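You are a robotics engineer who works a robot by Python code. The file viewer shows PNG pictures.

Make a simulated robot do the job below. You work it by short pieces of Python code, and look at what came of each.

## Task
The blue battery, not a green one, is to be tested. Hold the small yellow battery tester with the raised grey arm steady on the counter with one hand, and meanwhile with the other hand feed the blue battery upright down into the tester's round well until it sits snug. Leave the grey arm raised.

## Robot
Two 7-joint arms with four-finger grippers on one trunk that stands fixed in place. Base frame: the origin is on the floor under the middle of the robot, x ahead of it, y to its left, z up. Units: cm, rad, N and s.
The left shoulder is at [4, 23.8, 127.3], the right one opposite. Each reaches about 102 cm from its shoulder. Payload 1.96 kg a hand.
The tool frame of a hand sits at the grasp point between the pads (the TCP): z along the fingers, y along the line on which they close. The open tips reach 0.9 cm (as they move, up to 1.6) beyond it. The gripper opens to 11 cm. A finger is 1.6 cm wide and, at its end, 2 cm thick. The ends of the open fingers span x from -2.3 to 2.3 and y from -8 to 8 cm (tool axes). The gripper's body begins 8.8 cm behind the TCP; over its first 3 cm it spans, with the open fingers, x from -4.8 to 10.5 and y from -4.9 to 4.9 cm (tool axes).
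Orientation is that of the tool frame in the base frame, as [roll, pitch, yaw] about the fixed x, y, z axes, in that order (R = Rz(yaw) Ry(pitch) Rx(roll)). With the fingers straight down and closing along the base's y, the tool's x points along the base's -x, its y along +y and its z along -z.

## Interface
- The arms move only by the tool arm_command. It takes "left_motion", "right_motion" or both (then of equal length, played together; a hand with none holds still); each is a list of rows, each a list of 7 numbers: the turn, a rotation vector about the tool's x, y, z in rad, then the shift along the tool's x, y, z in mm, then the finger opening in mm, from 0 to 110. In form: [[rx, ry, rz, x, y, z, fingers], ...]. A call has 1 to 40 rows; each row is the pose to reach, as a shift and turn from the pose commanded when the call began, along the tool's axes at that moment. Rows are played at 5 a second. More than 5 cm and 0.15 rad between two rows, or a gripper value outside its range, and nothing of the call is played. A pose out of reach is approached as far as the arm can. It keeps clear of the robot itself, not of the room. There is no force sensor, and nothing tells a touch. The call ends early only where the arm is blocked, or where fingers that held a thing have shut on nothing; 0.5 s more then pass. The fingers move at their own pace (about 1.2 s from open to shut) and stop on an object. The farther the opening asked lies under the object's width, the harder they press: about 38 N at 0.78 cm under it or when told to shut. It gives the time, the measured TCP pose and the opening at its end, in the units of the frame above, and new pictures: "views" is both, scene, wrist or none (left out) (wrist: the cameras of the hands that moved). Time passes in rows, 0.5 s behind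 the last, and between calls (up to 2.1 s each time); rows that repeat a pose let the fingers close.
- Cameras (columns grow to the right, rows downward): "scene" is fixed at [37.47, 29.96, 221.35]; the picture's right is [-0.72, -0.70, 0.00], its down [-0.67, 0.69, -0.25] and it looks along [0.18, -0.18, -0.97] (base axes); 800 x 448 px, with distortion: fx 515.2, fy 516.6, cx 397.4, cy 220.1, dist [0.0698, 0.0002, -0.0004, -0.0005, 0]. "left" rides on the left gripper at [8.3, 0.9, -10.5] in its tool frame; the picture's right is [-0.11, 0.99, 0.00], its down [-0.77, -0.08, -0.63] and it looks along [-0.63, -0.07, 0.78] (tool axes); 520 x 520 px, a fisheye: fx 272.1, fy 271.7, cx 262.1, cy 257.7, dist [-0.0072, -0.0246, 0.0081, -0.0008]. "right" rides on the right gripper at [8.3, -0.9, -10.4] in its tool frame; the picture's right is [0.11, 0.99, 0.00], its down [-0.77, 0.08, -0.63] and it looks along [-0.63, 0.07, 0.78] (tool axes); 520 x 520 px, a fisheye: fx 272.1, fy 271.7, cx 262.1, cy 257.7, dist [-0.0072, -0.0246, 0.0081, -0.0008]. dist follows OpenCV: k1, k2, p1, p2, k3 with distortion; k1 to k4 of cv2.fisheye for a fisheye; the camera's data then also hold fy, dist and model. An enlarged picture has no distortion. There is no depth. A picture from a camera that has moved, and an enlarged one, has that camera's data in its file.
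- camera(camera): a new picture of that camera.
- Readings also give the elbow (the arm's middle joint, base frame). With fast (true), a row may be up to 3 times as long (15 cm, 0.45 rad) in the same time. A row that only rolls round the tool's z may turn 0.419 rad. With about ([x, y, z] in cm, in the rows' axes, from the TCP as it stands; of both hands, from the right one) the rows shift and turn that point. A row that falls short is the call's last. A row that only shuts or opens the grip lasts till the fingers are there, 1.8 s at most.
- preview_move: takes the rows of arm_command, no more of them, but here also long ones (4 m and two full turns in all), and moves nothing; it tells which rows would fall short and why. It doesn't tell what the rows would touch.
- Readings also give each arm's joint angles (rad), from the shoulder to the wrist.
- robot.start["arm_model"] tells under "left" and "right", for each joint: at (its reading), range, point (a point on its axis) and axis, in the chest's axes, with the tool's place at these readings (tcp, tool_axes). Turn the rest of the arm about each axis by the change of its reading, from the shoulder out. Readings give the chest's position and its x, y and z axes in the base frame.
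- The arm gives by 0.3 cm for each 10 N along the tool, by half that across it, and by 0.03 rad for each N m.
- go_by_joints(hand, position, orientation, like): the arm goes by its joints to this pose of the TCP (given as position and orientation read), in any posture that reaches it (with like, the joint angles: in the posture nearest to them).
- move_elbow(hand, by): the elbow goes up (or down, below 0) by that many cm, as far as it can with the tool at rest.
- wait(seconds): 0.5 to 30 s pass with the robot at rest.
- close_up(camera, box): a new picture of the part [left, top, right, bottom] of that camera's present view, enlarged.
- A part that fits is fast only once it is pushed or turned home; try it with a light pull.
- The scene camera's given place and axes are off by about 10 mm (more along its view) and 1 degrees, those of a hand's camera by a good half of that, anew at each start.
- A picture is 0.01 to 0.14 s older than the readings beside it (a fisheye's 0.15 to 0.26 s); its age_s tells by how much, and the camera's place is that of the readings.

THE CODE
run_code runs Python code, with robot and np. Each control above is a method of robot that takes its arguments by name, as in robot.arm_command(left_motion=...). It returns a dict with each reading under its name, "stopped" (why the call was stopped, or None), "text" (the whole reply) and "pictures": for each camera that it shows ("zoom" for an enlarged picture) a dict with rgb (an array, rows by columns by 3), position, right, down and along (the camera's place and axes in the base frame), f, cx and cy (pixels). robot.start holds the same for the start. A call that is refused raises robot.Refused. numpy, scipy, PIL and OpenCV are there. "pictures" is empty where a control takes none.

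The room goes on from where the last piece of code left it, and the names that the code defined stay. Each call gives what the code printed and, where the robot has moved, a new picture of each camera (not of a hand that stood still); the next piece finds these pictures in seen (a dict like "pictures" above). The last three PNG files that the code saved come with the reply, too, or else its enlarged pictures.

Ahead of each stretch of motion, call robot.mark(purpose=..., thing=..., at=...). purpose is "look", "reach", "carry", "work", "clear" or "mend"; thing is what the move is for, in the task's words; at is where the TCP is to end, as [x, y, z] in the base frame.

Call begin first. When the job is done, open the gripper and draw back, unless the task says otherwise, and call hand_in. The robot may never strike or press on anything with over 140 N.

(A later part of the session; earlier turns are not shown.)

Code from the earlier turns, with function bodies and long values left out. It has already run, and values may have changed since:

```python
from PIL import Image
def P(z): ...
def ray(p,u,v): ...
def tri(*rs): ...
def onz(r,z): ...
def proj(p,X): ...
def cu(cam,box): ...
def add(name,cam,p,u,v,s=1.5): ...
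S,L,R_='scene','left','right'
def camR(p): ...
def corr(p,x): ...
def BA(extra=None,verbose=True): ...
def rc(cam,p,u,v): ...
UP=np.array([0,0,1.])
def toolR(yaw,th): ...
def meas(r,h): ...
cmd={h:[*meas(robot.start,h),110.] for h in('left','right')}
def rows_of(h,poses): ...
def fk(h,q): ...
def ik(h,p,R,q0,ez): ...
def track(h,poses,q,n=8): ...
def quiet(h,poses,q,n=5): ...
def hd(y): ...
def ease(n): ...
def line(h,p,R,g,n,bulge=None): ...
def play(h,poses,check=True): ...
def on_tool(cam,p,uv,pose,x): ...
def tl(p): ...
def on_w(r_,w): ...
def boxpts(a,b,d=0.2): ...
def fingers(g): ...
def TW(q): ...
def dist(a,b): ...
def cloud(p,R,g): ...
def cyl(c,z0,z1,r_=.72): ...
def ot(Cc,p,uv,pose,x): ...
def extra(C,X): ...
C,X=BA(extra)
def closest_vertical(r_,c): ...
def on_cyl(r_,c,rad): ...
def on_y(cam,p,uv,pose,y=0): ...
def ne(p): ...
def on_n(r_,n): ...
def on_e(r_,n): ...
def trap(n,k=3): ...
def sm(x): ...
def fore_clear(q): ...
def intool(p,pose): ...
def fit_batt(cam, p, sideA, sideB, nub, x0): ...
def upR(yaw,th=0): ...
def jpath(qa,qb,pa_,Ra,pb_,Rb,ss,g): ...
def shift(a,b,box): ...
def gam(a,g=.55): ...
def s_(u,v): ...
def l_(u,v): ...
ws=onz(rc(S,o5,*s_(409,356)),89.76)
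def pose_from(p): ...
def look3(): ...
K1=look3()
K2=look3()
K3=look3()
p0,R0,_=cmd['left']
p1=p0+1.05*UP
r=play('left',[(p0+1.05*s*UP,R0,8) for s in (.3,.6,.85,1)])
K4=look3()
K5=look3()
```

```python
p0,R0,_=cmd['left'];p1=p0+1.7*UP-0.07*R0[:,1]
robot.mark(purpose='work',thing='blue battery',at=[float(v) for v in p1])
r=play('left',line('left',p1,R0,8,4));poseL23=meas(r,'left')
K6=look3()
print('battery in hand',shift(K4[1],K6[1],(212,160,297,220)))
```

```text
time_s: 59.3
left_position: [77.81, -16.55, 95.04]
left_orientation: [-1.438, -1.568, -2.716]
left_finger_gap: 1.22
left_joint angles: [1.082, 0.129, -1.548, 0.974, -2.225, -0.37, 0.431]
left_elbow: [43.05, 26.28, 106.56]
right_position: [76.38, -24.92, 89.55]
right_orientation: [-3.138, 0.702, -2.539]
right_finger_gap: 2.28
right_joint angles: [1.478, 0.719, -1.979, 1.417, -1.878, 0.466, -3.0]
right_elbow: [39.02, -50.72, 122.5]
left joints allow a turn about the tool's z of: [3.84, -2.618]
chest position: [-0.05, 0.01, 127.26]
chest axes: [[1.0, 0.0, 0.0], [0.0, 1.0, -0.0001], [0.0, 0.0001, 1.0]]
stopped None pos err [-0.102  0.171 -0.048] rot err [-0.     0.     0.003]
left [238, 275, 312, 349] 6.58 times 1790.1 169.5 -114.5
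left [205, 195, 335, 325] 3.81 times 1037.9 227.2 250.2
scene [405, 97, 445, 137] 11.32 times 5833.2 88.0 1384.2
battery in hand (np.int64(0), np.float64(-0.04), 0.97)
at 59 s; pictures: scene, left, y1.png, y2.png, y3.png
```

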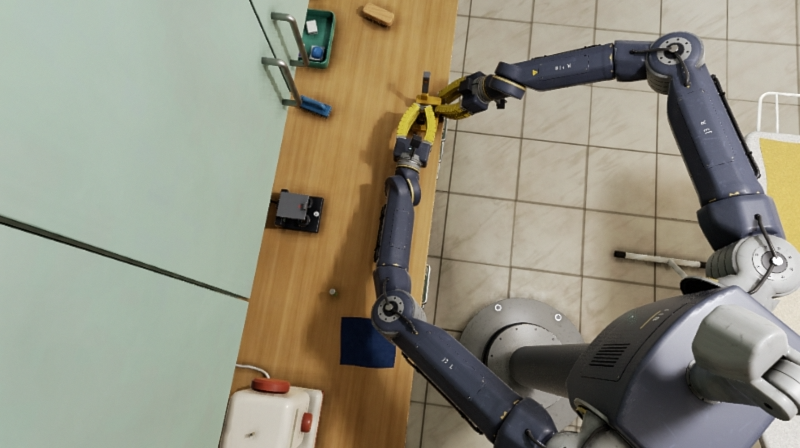

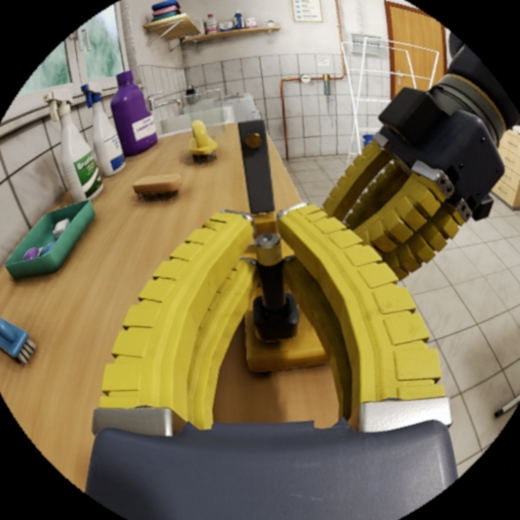

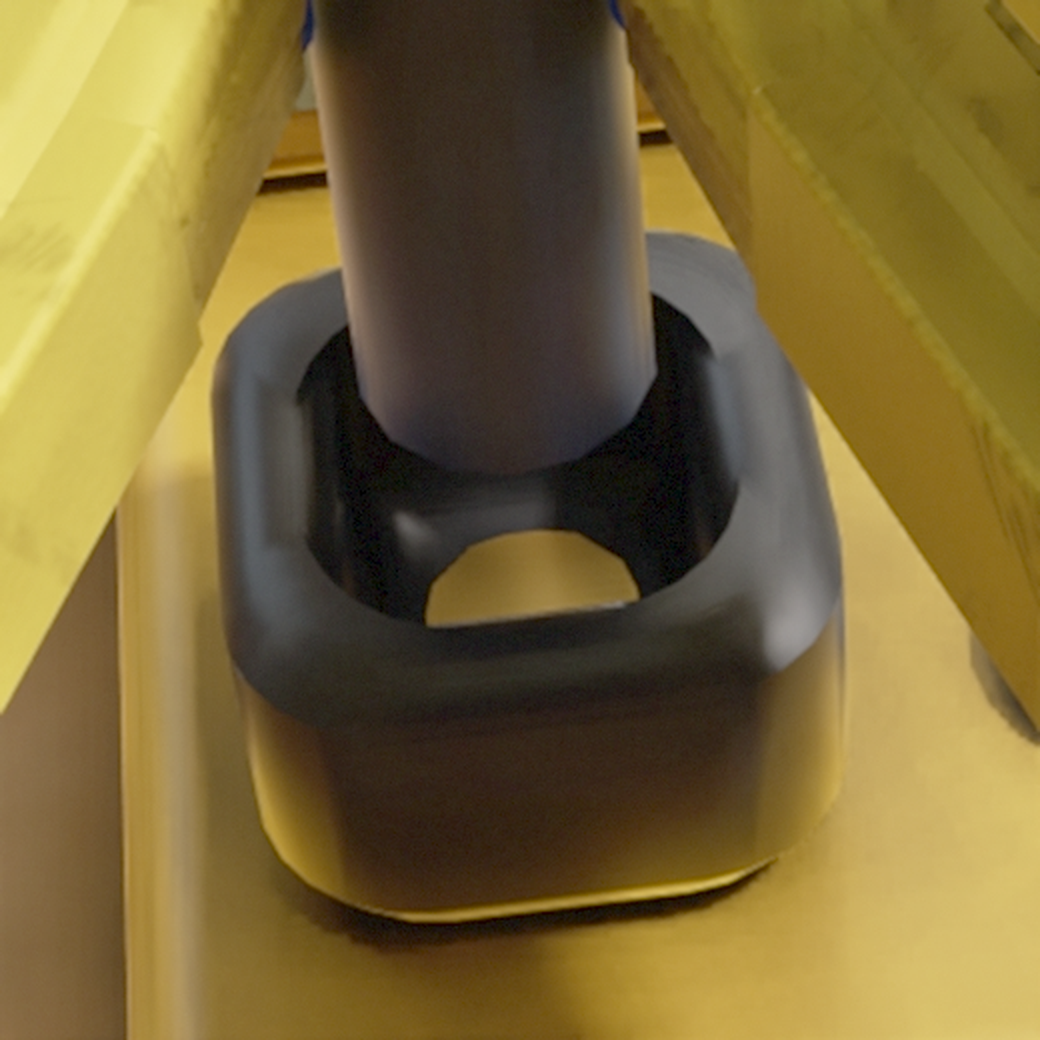

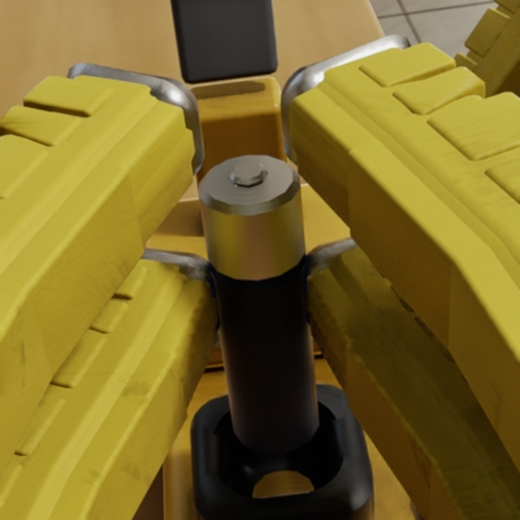

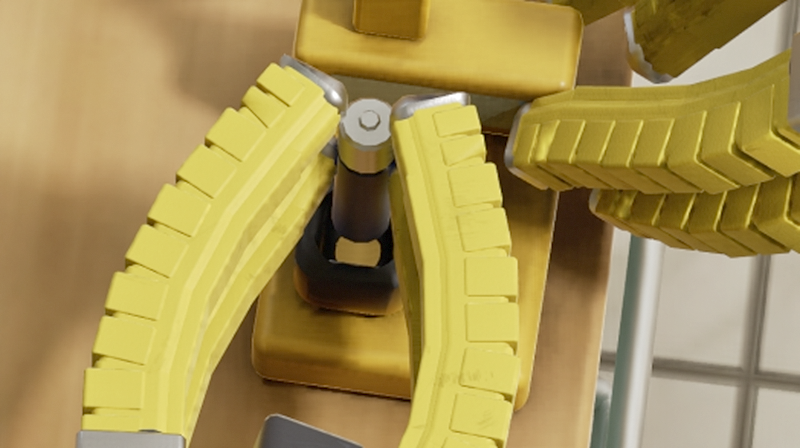

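```python
p0,R0,_=cmd['left'];dz=p0[2]-92.2;p1=p0-dz*UP+0.06*R0[:,1]
robot.mark(purpose='work',thing='blue battery',at=[float(v) for v in p1])
r=play('left',[(p0+min(1,3*s)*0.06*R0[:,1]-dz*s*UP,R0,8) for s in ease(10)]);poseL24=meas(r,'left')
K7=look3()
print('battery in hand',shift(K6[1],K7[1],(212,160,297,220)),'scene top vs first press',shift(K3[2],K7[2],(343,141,383,181)))
```

```text
time_s: 61.6
left_position: [77.75, -16.64, 92.74]
left_orientation: [-0.613, -1.562, 2.743]
left_finger_gap: 1.18
left_joint angles: [1.063, 0.098, -1.585, 0.89, -2.224, -0.454, 0.482]
left_elbow: [42.82, 24.88, 105.81]
right_position: [76.38, -24.92, 89.55]
right_orientation: [-3.138, 0.702, -2.539]
right_finger_gap: 2.28
right_joint angles: [1.478, 0.719, -1.979, 1.415, -1.878, 0.468, -3.002]
right_elbow: [39.21, -50.84, 122.59]
left joints allow a turn about the tool's z of: [3.84, -2.618]
chest position: [-0.09, 0.01, 127.26]
chest axes: [[1.0, 0.0001, 0.0003], [-0.0001, 1.0, -0.0001], [-0.0003, 0.0001, 1.0]]
stopped None pos err [-0.111  0.112  0.54 ] rot err [0.001 0.007 0.005]
left [238, 275, 312, 349] 6.58 times 1790.1 169.5 -114.5
left [205, 195, 335, 325] 3.81 times 1037.9 227.2 250.2
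scene [405, 97, 445, 137] 11.32 times 5833.2 88.0 1384.2
battery in hand (np.int64(-2), np.float64(-12.81), 0.83) scene top vs first press (np.int64(1), np.float64(-2.77), 0.95)
at 62 s; pictures: scene, left, y1.png, y2.png, y3.png
```

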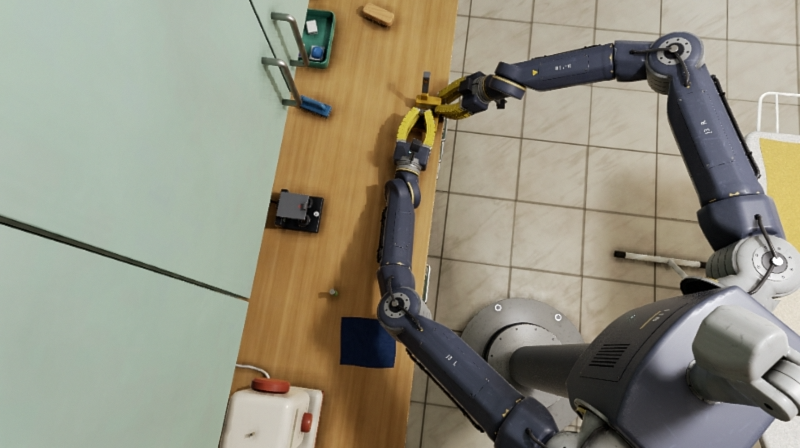

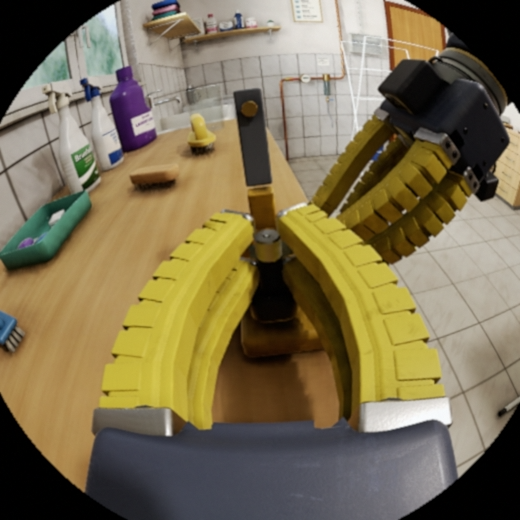

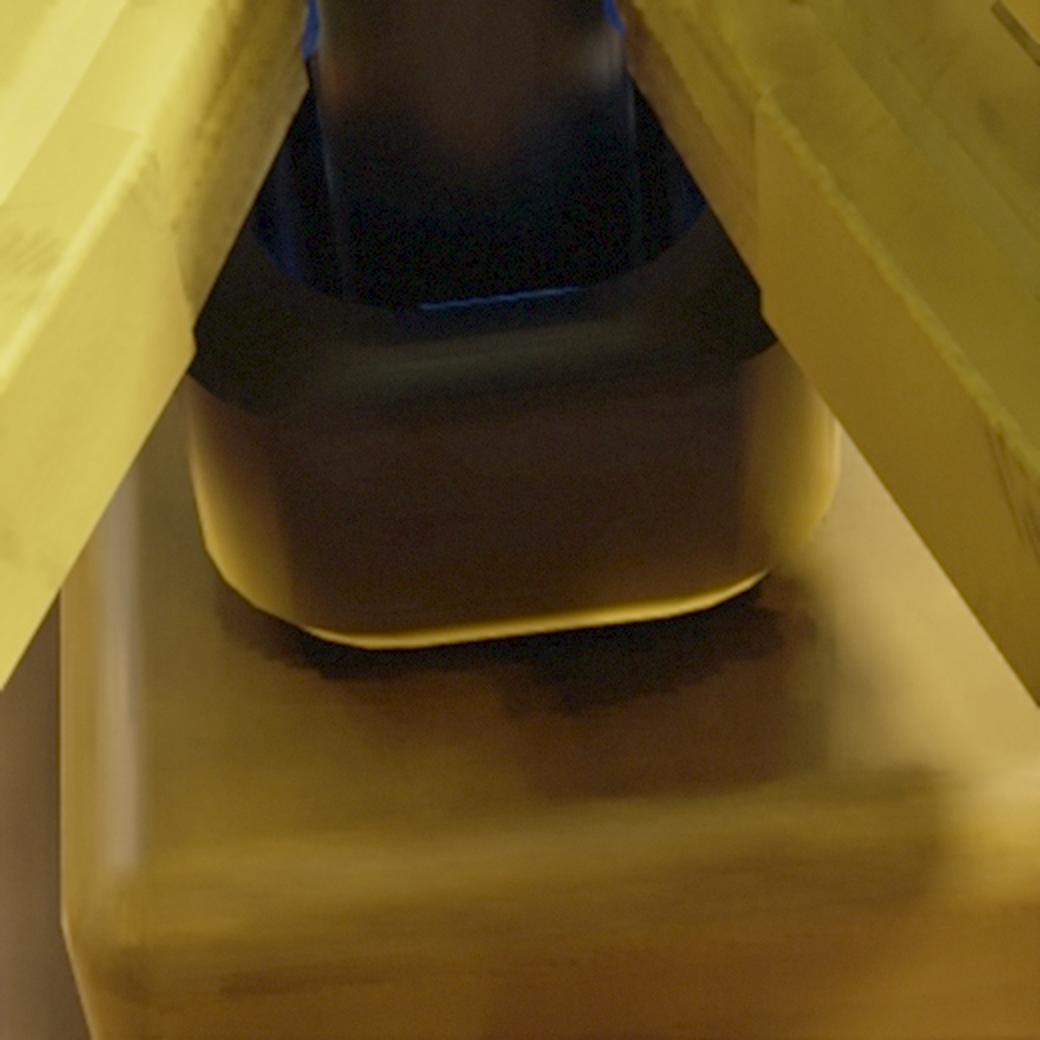

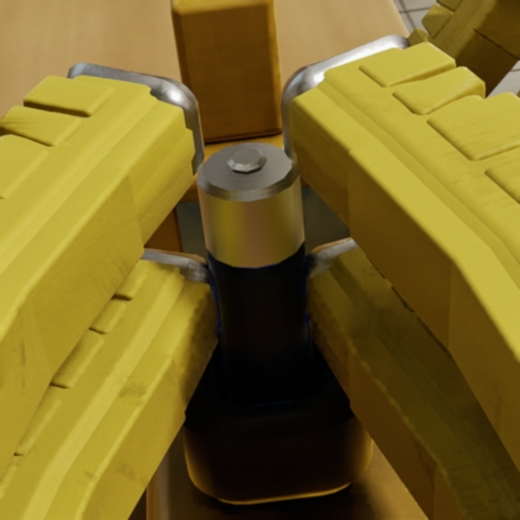

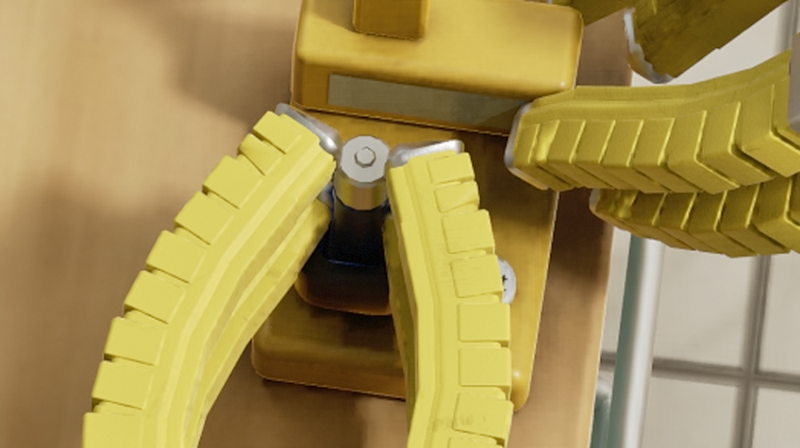

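```python
p0,R0,_=cmd['left'];dz=93.0-p0[2];p1=p0+dz*UP
robot.mark(purpose='work',thing='blue battery',at=[float(v) for v in p1])
r=play('left',[(p0+dz*s*UP,R0,8) for s in (.35,.65,.85,1)]);poseL25=meas(r,'left')
K8=look3()
print('battery in hand',shift(K7[1],K8[1],(212,148,290,208)),'scene top',shift(K7[2],K8[2],(347,139,383,175)),'scene finger',shift(K7[2],K8[2],(410,150,490,300)),'tester',shift(K7[2],K8[2],(300,35,500,100)))
```

```text
time_s: 62.7
left_position: [77.71, -16.63, 93.13]
left_orientation: [-1.343, -1.567, -2.809]
left_finger_gap: 1.15
left_joint angles: [1.068, 0.106, -1.578, 0.915, -2.22, -0.428, 0.463]
left_elbow: [42.64, 25.11, 105.8]
right_position: [76.39, -24.91, 89.55]
right_orientation: [-3.138, 0.702, -2.539]
right_finger_gap: 2.28
right_joint angles: [1.478, 0.719, -1.979, 1.417, -1.878, 0.466, -3.0]
right_elbow: [38.96, -50.52, 122.65]
left joints allow a turn about the tool's z of: [3.84, -2.618]
chest position: [-0.05, -0.0, 127.26]
chest axes: [[1.0, 0.0, 0.0], [0.0, 1.0, 0.0], [0.0, 0.0, 1.0]]
stopped None pos err [-0.151  0.122  0.13 ] rot err [0.002 0.001 0.004]
left [238, 275, 312, 349] 6.58 times 1790.1 169.5 -114.5
left [205, 195, 335, 325] 3.81 times 1037.9 227.2 250.2
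scene [405, 97, 445, 137] 11.32 times 5833.2 88.0 1384.2
battery in hand (np.int64(-2), np.float64(-8.17), 0.92) scene top (np.int64(3), np.float64(-4.2), 0.96) scene finger (np.int64(2), np.float64(-5.38), 1.0) tester (np.int64(0), np.float64(-0.01), 1.0)
at 63 s; pictures: scene, left, y1.png, y2.png, y3.png
```

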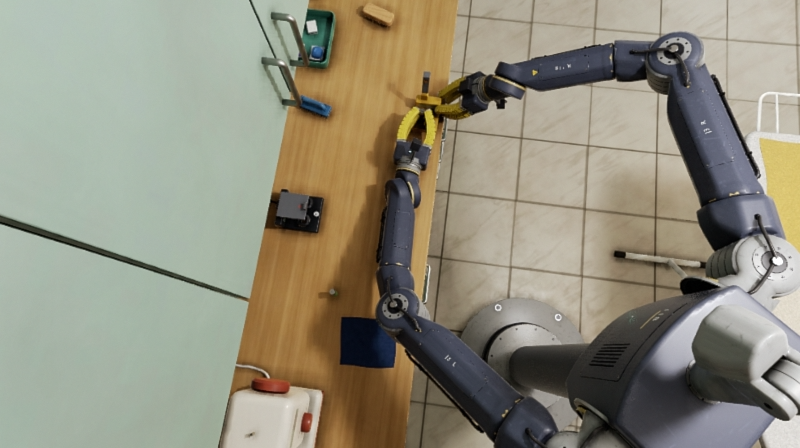

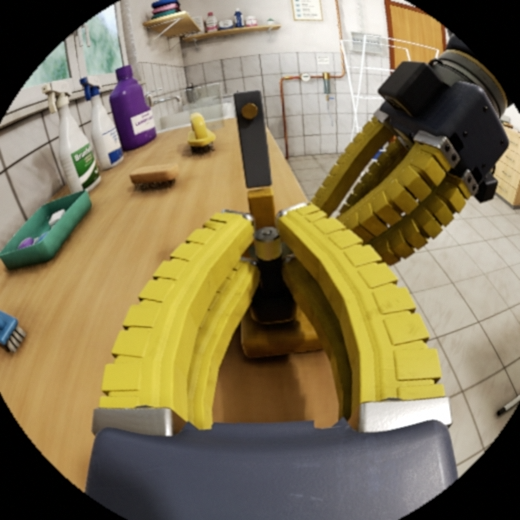

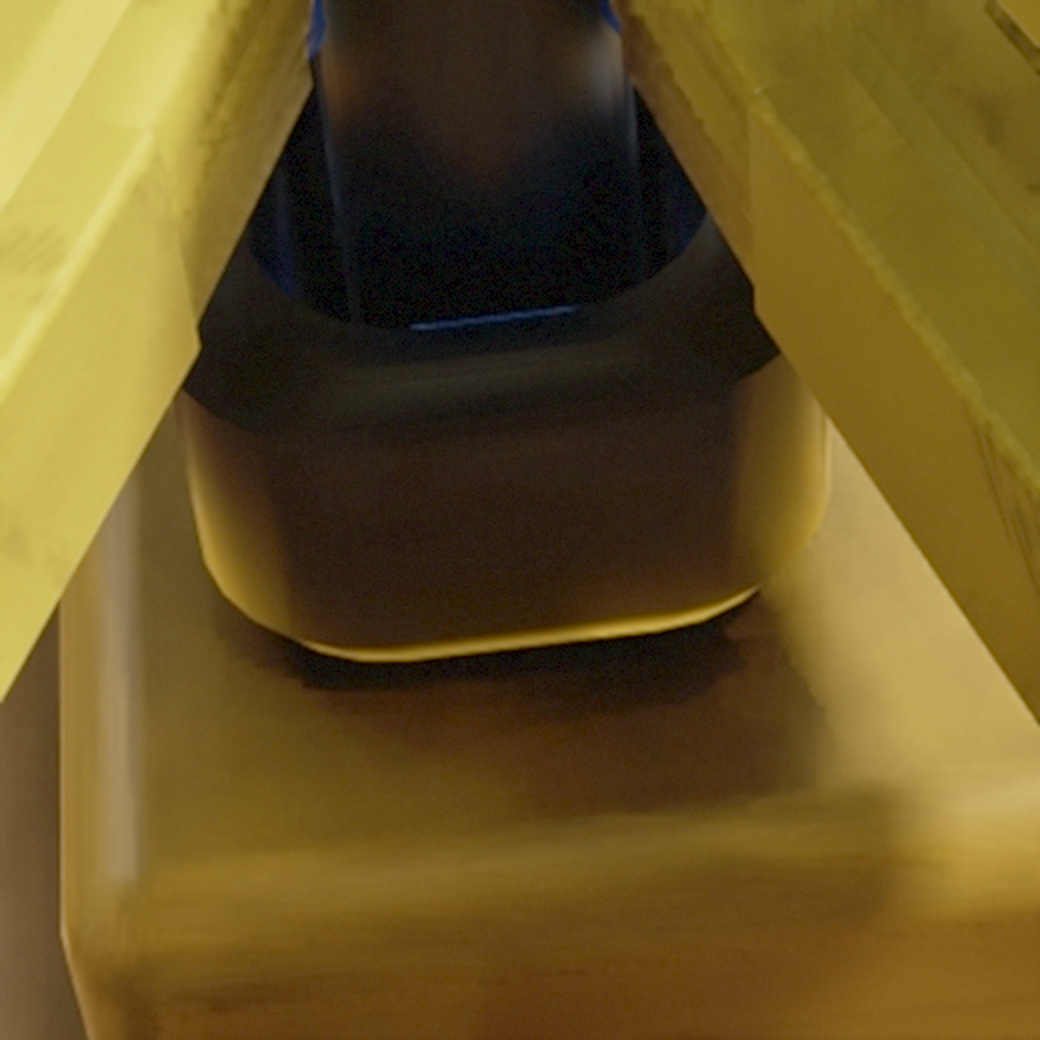

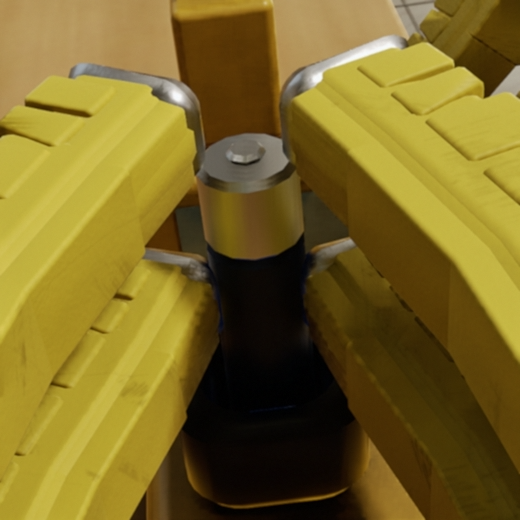

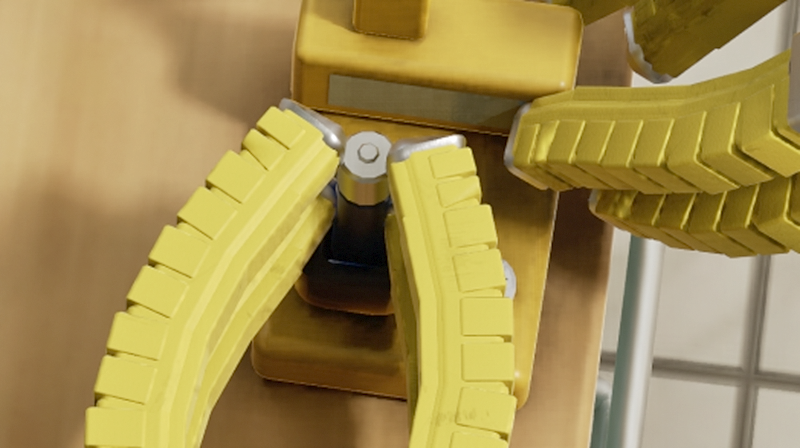

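```python
p0,R0,_=cmd['left'];p1=p0-0.35*UP-0.04*R0[:,1];p2=p1+0.8*UP+0.4*R0[:,2]
robot.mark(purpose='work',thing='blue battery',at=[float(v) for v in p2])
r=play('left',[(p0+.6*(p1-p0),R0,8),(p1,R0,8),(p1,R0,21),(p1,R0,21),(p1,R0,21)])
if r['left_finger_gap']>1.8:
    r=play('left',line('left',p2,R0,21,3))
poseL26=meas(r,'left');K9=look3()
```

```text
time_s: 64.2
left_position: [77.75, -16.69, 92.75]
left_orientation: [-1.219, -1.568, -2.935]
left_finger_gap: 2.24
left_joint angles: [1.066, 0.099, -1.585, 0.899, -2.222, -0.443, 0.475]
left_elbow: [42.75, 24.76, 105.67]
right_position: [76.39, -24.91, 89.55]
right_orientation: [-3.138, 0.702, -2.539]
right_finger_gap: 2.28
right_joint angles: [1.478, 0.719, -1.979, 1.417, -1.878, 0.466, -3.0]
right_elbow: [38.96, -50.52, 122.65]
left joints allow a turn about the tool's z of: [3.84, -2.618]
chest position: [-0.05, -0.0, 127.26]
chest axes: [[1.0, 0.0, 0.0], [0.0, 1.0, 0.0], [0.0, 0.0, 1.0]]
stopped None pos err [-0.145  0.041  0.1  ] rot err [-0.     0.001  0.003]
time_s: 65.2
left_position: [77.92, -16.91, 93.59]
left_orientation: [-1.305, -1.568, -2.849]
left_finger_gap: 2.24
left_joint angles: [1.077, 0.098, -1.583, 0.906, -2.218, -0.428, 0.471]
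left_elbow: [42.79, 24.95, 106.23]
right_position: [76.39, -24.91, 89.55]
right_orientation: [-3.138, 0.702, -2.539]
right_finger_gap: 2.28
right_joint angles: [1.478, 0.719, -1.979, 1.417, -1.878, 0.466, -3.0]
right_elbow: [38.96, -50.52, 122.65]
left joints allow a turn about the tool's z of: [3.84, -2.618]
chest position: [-0.05, -0.0, 127.26]
chest axes: [[1.0, 0.0, 0.0], [0.0, 1.0, 0.0], [0.0, 0.0, 1.0]]
stopped None pos err [-0.187  0.16   0.14 ] rot err [-0.     0.001  0.003]
left [238, 275, 312, 349] 6.58 times 1790.1 169.5 -114.5
left [205, 195, 335, 325] 3.81 times 1037.9 227.2 250.2
scene [405, 97, 445, 137] 11.32 times 5833.2 88.0 1384.2
at 65 s; pictures: scene, left, y1.png, y2.png, y3.png
```

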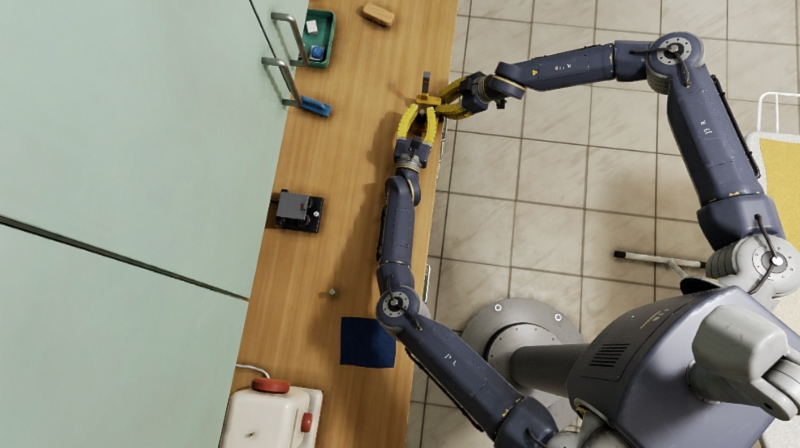

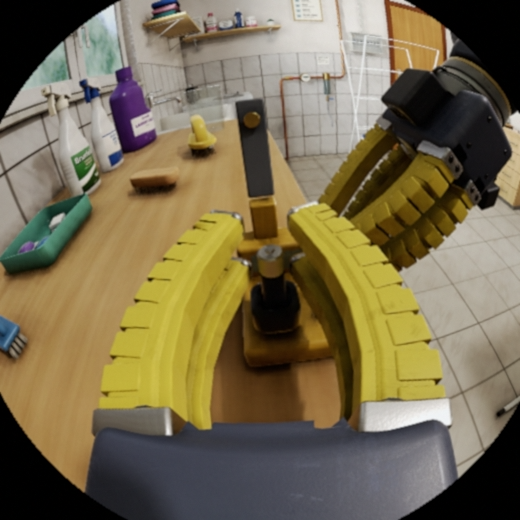

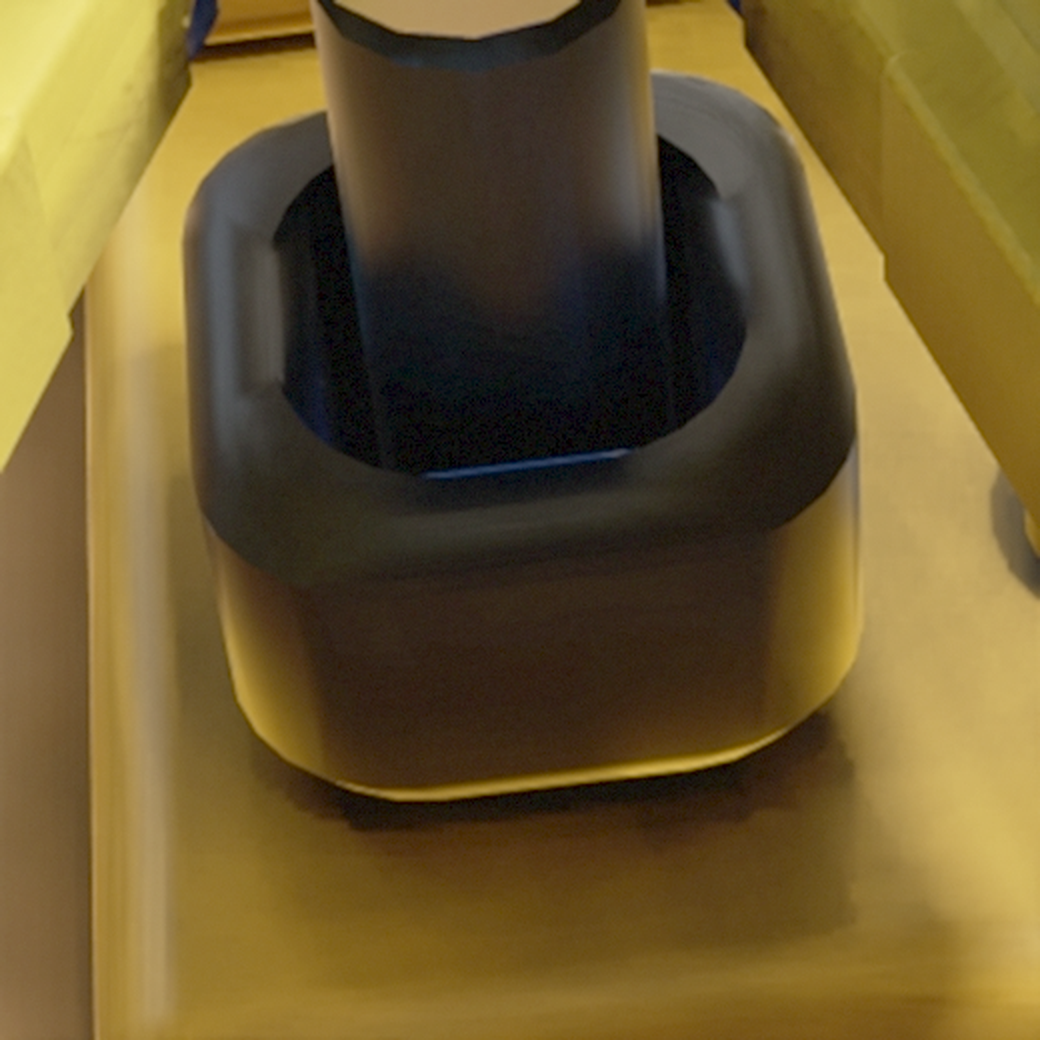

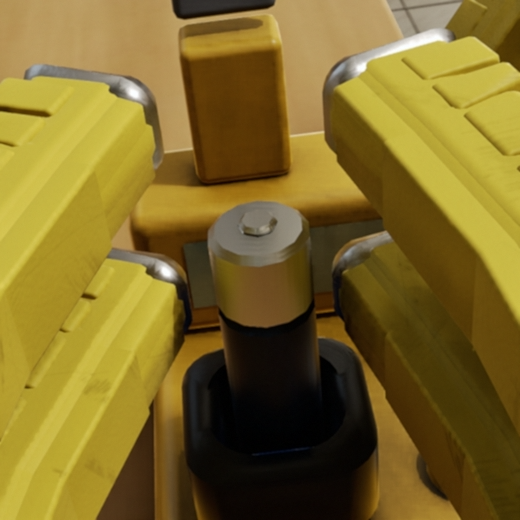

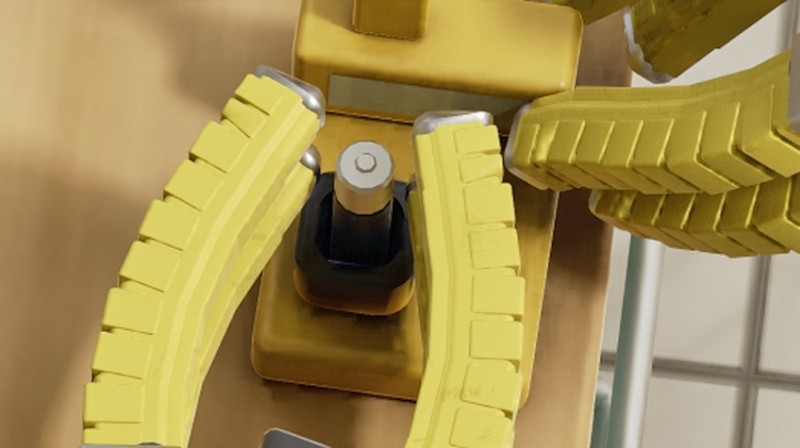

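```python
p0,R0,_=cmd['left'];p1=p0+0.04*R0[:,1]
robot.mark(purpose='work',thing='blue battery',at=[float(v) for v in p1])
r=play('left',[(p1,R0,0),(p1,R0,0),(p1,R0,0),(p1,R0,0)]);poseL27=meas(r,'left');K10=look3()
print('battery in hand',shift(K9[1],K10[1],(220,205,300,265)),'scene top',shift(K9[2],K10[2],(348,145,384,181)))
```

```text
time_s: 66.8
left_position: [77.92, -16.91, 93.58]
left_orientation: [-1.3, -1.569, -2.855]
left_finger_gap: 1.12
left_joint angles: [1.077, 0.098, -1.583, 0.906, -2.218, -0.428, 0.471]
left_elbow: [42.79, 24.95, 106.23]
right_position: [76.39, -24.92, 89.55]
right_orientation: [-3.138, 0.702, -2.539]
right_finger_gap: 2.28
right_joint angles: [1.478, 0.719, -1.979, 1.417, -1.878, 0.466, -3.0]
right_elbow: [38.96, -50.52, 122.65]
left joints allow a turn about the tool's z of: [3.84, -2.618]
chest position: [-0.05, -0.0, 127.26]
chest axes: [[1.0, 0.0, 0.0], [0.0, 1.0, 0.0], [0.0, 0.0, 1.0]]
stopped None pos err [-0.153  0.182  0.13 ] rot err [-0.001  0.     0.002]
left [238, 275, 312, 349] 6.58 times 1790.1 169.5 -114.5
left [205, 195, 335, 325] 3.81 times 1037.9 227.2 250.2
scene [405, 97, 445, 137] 11.32 times 5833.2 88.0 1384.2
battery in hand (np.int64(-3), np.float64(-3.53), 0.83) scene top (np.int64(3), np.float64(-6.38), 0.89)
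at 67 s; pictures: scene, left, y1.png, y2.png, y3.png
```

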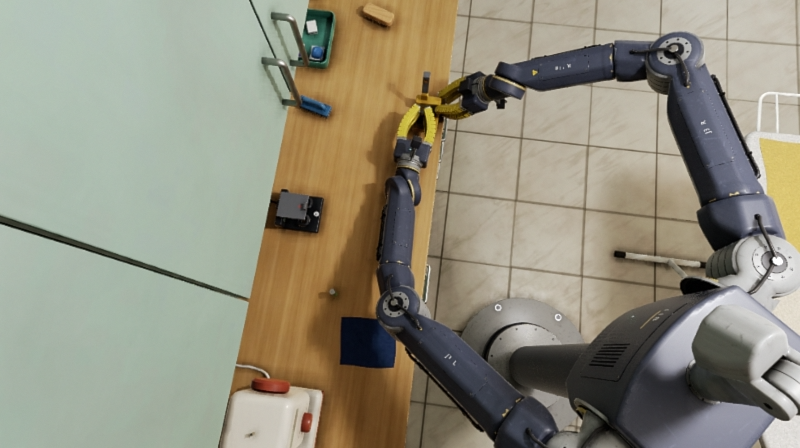

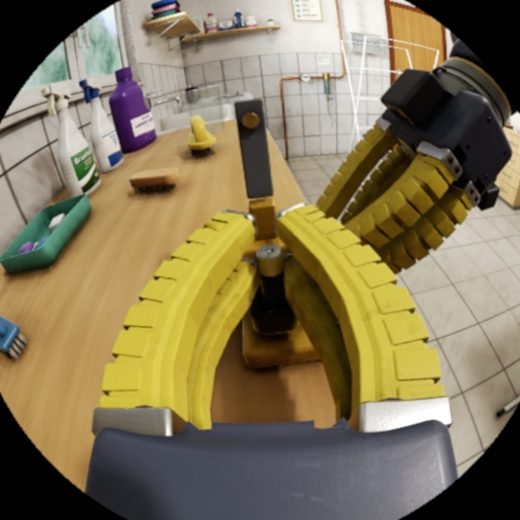

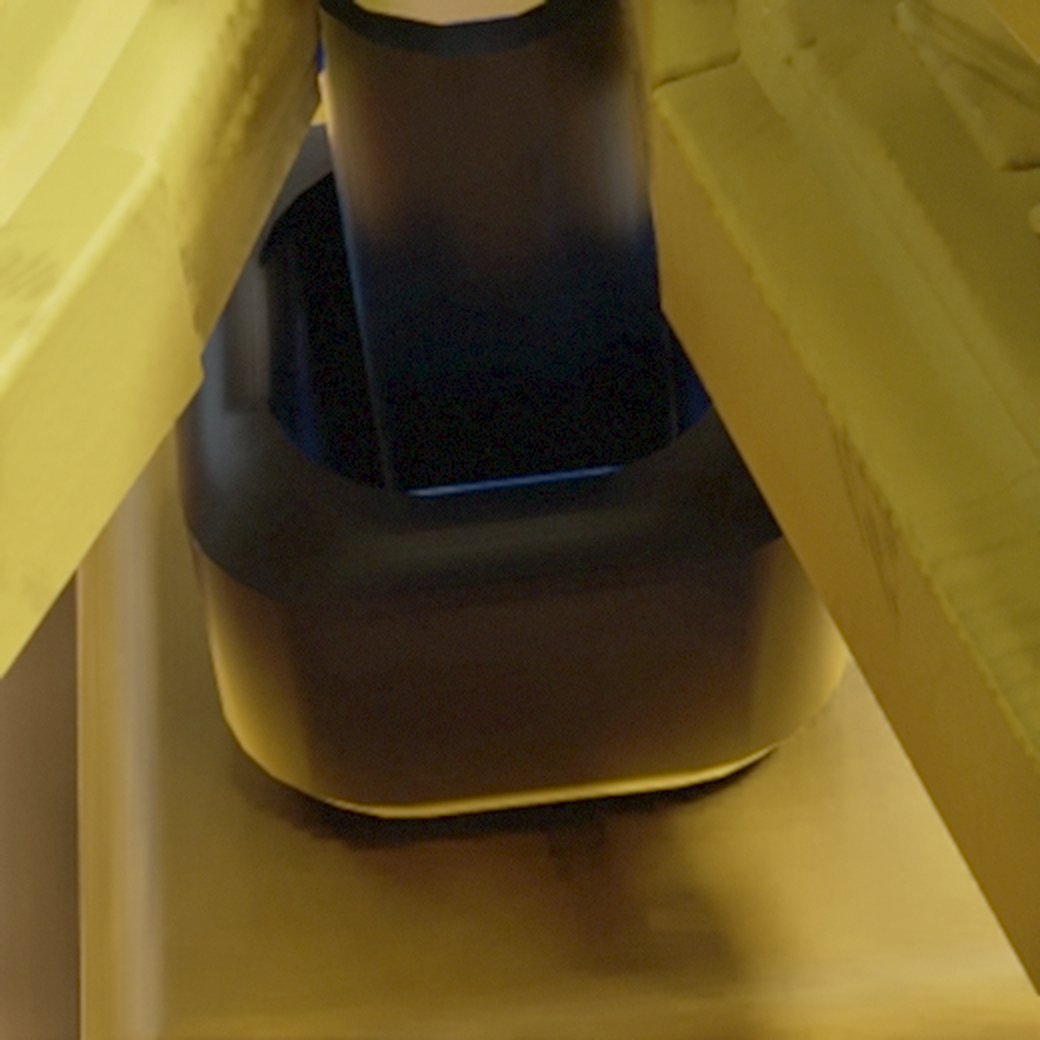

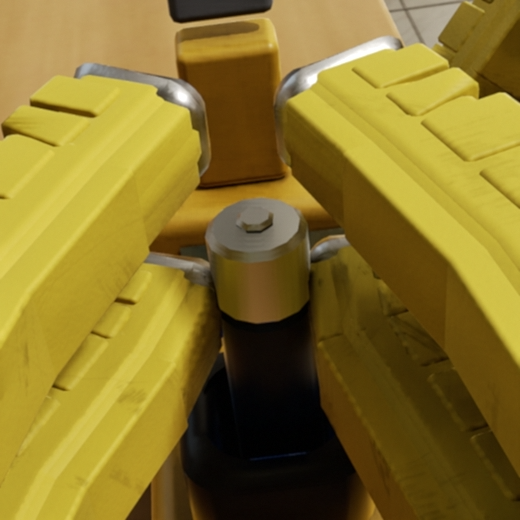

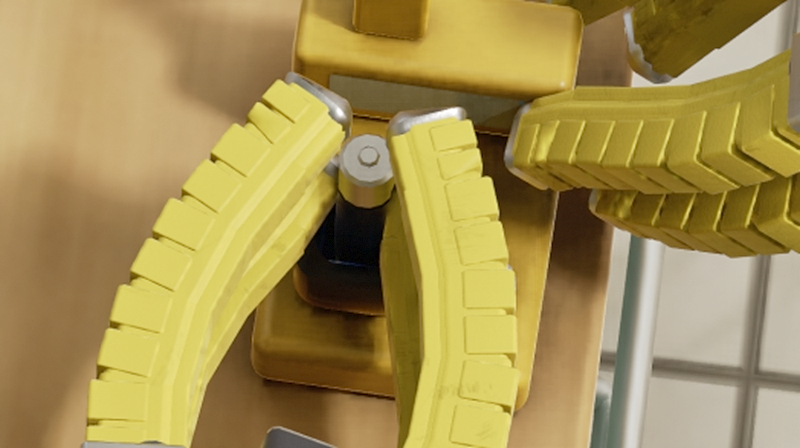

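```python
p0,R0,_=cmd['left'];p1=p0-1.35*UP-0.1*R0[:,2]-0.04*R0[:,1]
robot.mark(purpose='work',thing='blue battery',at=[float(v) for v in p1])
r=play('left',[(p0-1.35*s*UP-min(1,4*s)*(0.1*R0[:,2]+0.04*R0[:,1]),R0,0) for s in (.15,.4,.65,.87,1)]);poseL28=meas(r,'left');K11=look3()
print('battery in hand',shift(K10[1],K11[1],(218,203,298,263)),'scene top vs standing',shift(K9[2],K11[2],(348,145,384,181)),'tester',shift(K9[2],K11[2],(330,35,500,70)))
```

```text
time_s: 68.3
left_position: [77.98, -17.01, 93.47]
left_orientation: [-0.365, -1.552, 2.488]
left_finger_gap: 1.12
left_joint angles: [1.075, 0.084, -1.595, 0.869, -2.217, -0.475, 0.499]
left_elbow: [42.81, 24.25, 106.12]
right_position: [76.37, -24.92, 89.56]
right_orientation: [-3.138, 0.702, -2.539]
right_finger_gap: 2.28
right_joint angles: [1.478, 0.717, -1.979, 1.414, -1.876, 0.468, -3.002]
right_elbow: [39.15, -50.55, 122.71]
left joints allow a turn about the tool's z of: [3.84, -2.618]
chest position: [-0.09, 0.01, 127.32]
chest axes: [[1.0, 0.0001, 0.0008], [-0.0001, 1.0, -0.0002], [-0.0008, 0.0002, 1.0]]
stopped None pos err [-0.074 -0.024  1.37 ] rot err [-0.006  0.018  0.007]
left [238, 275, 312, 349] 6.58 times 1790.1 169.5 -114.5
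left [205, 195, 335, 325] 3.81 times 1037.9 227.2 250.2
scene [405, 97, 445, 137] 11.32 times 5833.2 88.0 1384.2
battery in hand (np.int64(-2), np.float64(-7.68), 0.96) scene top vs standing (np.int64(3), np.float64(-10.99), 0.89) tester (np.int64(0), np.float64(-0.09), 1.0)
at 68 s; pictures: scene, left, y1.png, y2.png, y3.png
```

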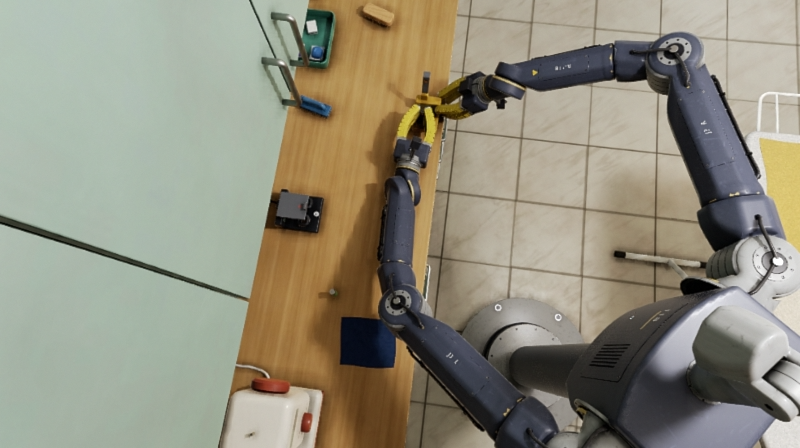

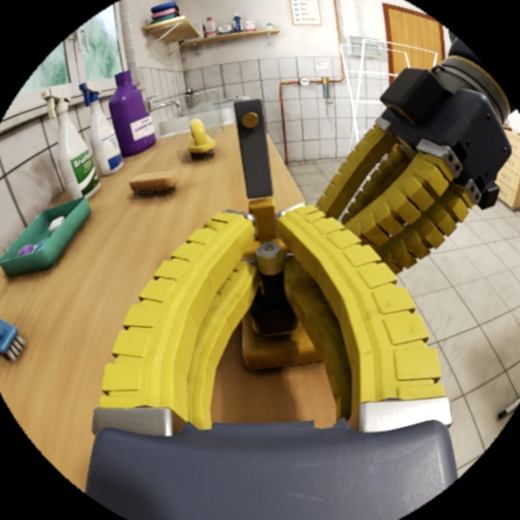

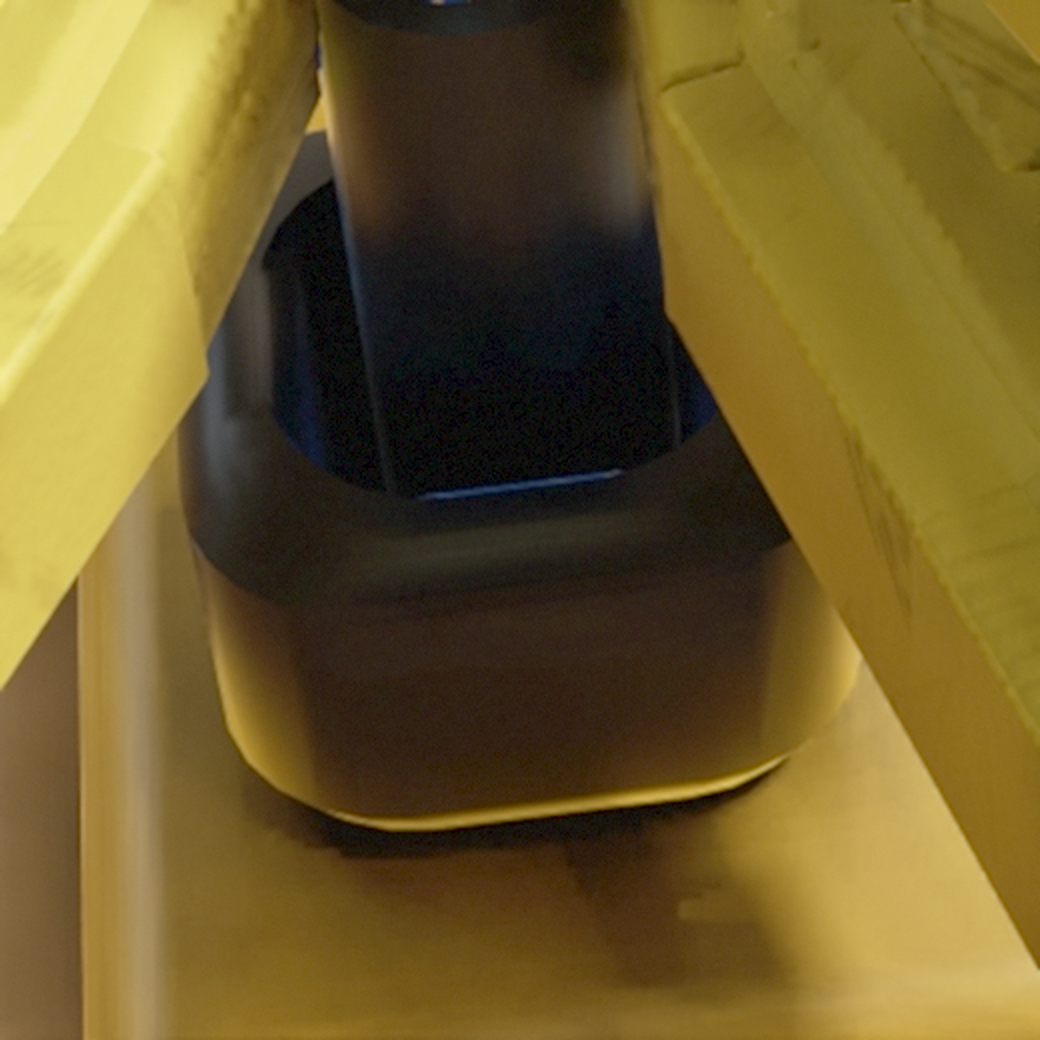

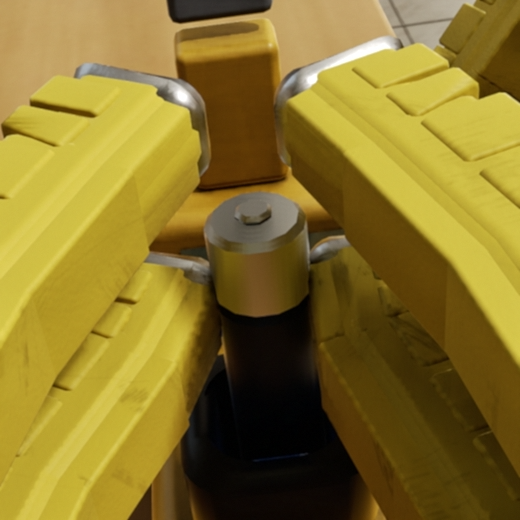

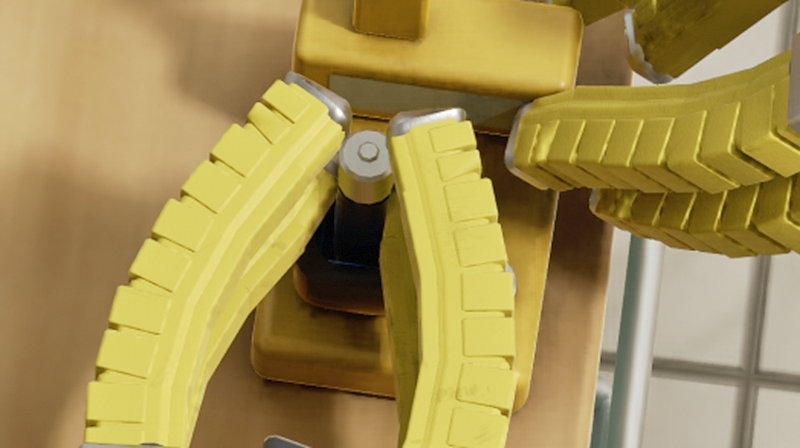

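```python
p0,R0,_=cmd['left'];dz=93.6-p0[2];p1=p0+dz*UP-0.1*R0[:,2]
robot.mark(purpose='work',thing='blue battery',at=[float(v) for v in p1])
r=play('left',[(p0+s*(p1-p0),R0,0) for s in (.3,.6,.8,.92,1)]);poseL29=meas(r,'left');K12=look3()
print('battery in hand',shift(K11[1],K12[1],(216,197,296,257)),'scene top vs standing',shift(K9[2],K12[2],(348,145,384,181)),'tester',shift(K9[2],K12[2],(330,35,500,70)))
```

```text
time_s: 69.5
left_position: [77.94, -16.75, 93.73]
left_orientation: [-1.503, -1.568, -2.652]
left_finger_gap: 1.12
left_joint angles: [1.079, 0.103, -1.585, 0.915, -2.21, -0.424, 0.464]
left_elbow: [43.08, 24.89, 106.11]
right_position: [76.39, -24.9, 89.55]
right_orientation: [-3.138, 0.702, -2.539]
right_finger_gap: 2.28
right_joint angles: [1.478, 0.719, -1.979, 1.417, -1.878, 0.466, -3.002]
right_elbow: [38.99, -50.62, 122.73]
left joints allow a turn about the tool's z of: [3.84, -2.618]
chest position: [0.06, -0.03, 127.28]
chest axes: [[1.0, 0.0001, 0.0], [-0.0001, 1.0, 0.0], [0.0, 0.0, 1.0]]
stopped None pos err [-0.061  0.151  0.13 ] rot err [-0.001  0.     0.003]
left [238, 275, 312, 349] 6.58 times 1790.1 169.5 -114.5
left [205, 195, 335, 325] 3.81 times 1037.9 227.2 250.2
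scene [405, 97, 445, 137] 11.32 times 5833.2 88.0 1384.2
battery in hand (np.int64(-1), np.float64(-4.92), 0.99) scene top vs standing (np.int64(-3), np.float64(-9.3), 0.88) tester (np.int64(-1), np.float64(0.08), 1.0)
at 69 s; pictures: scene, left, y1.png, y2.png, y3.png
```

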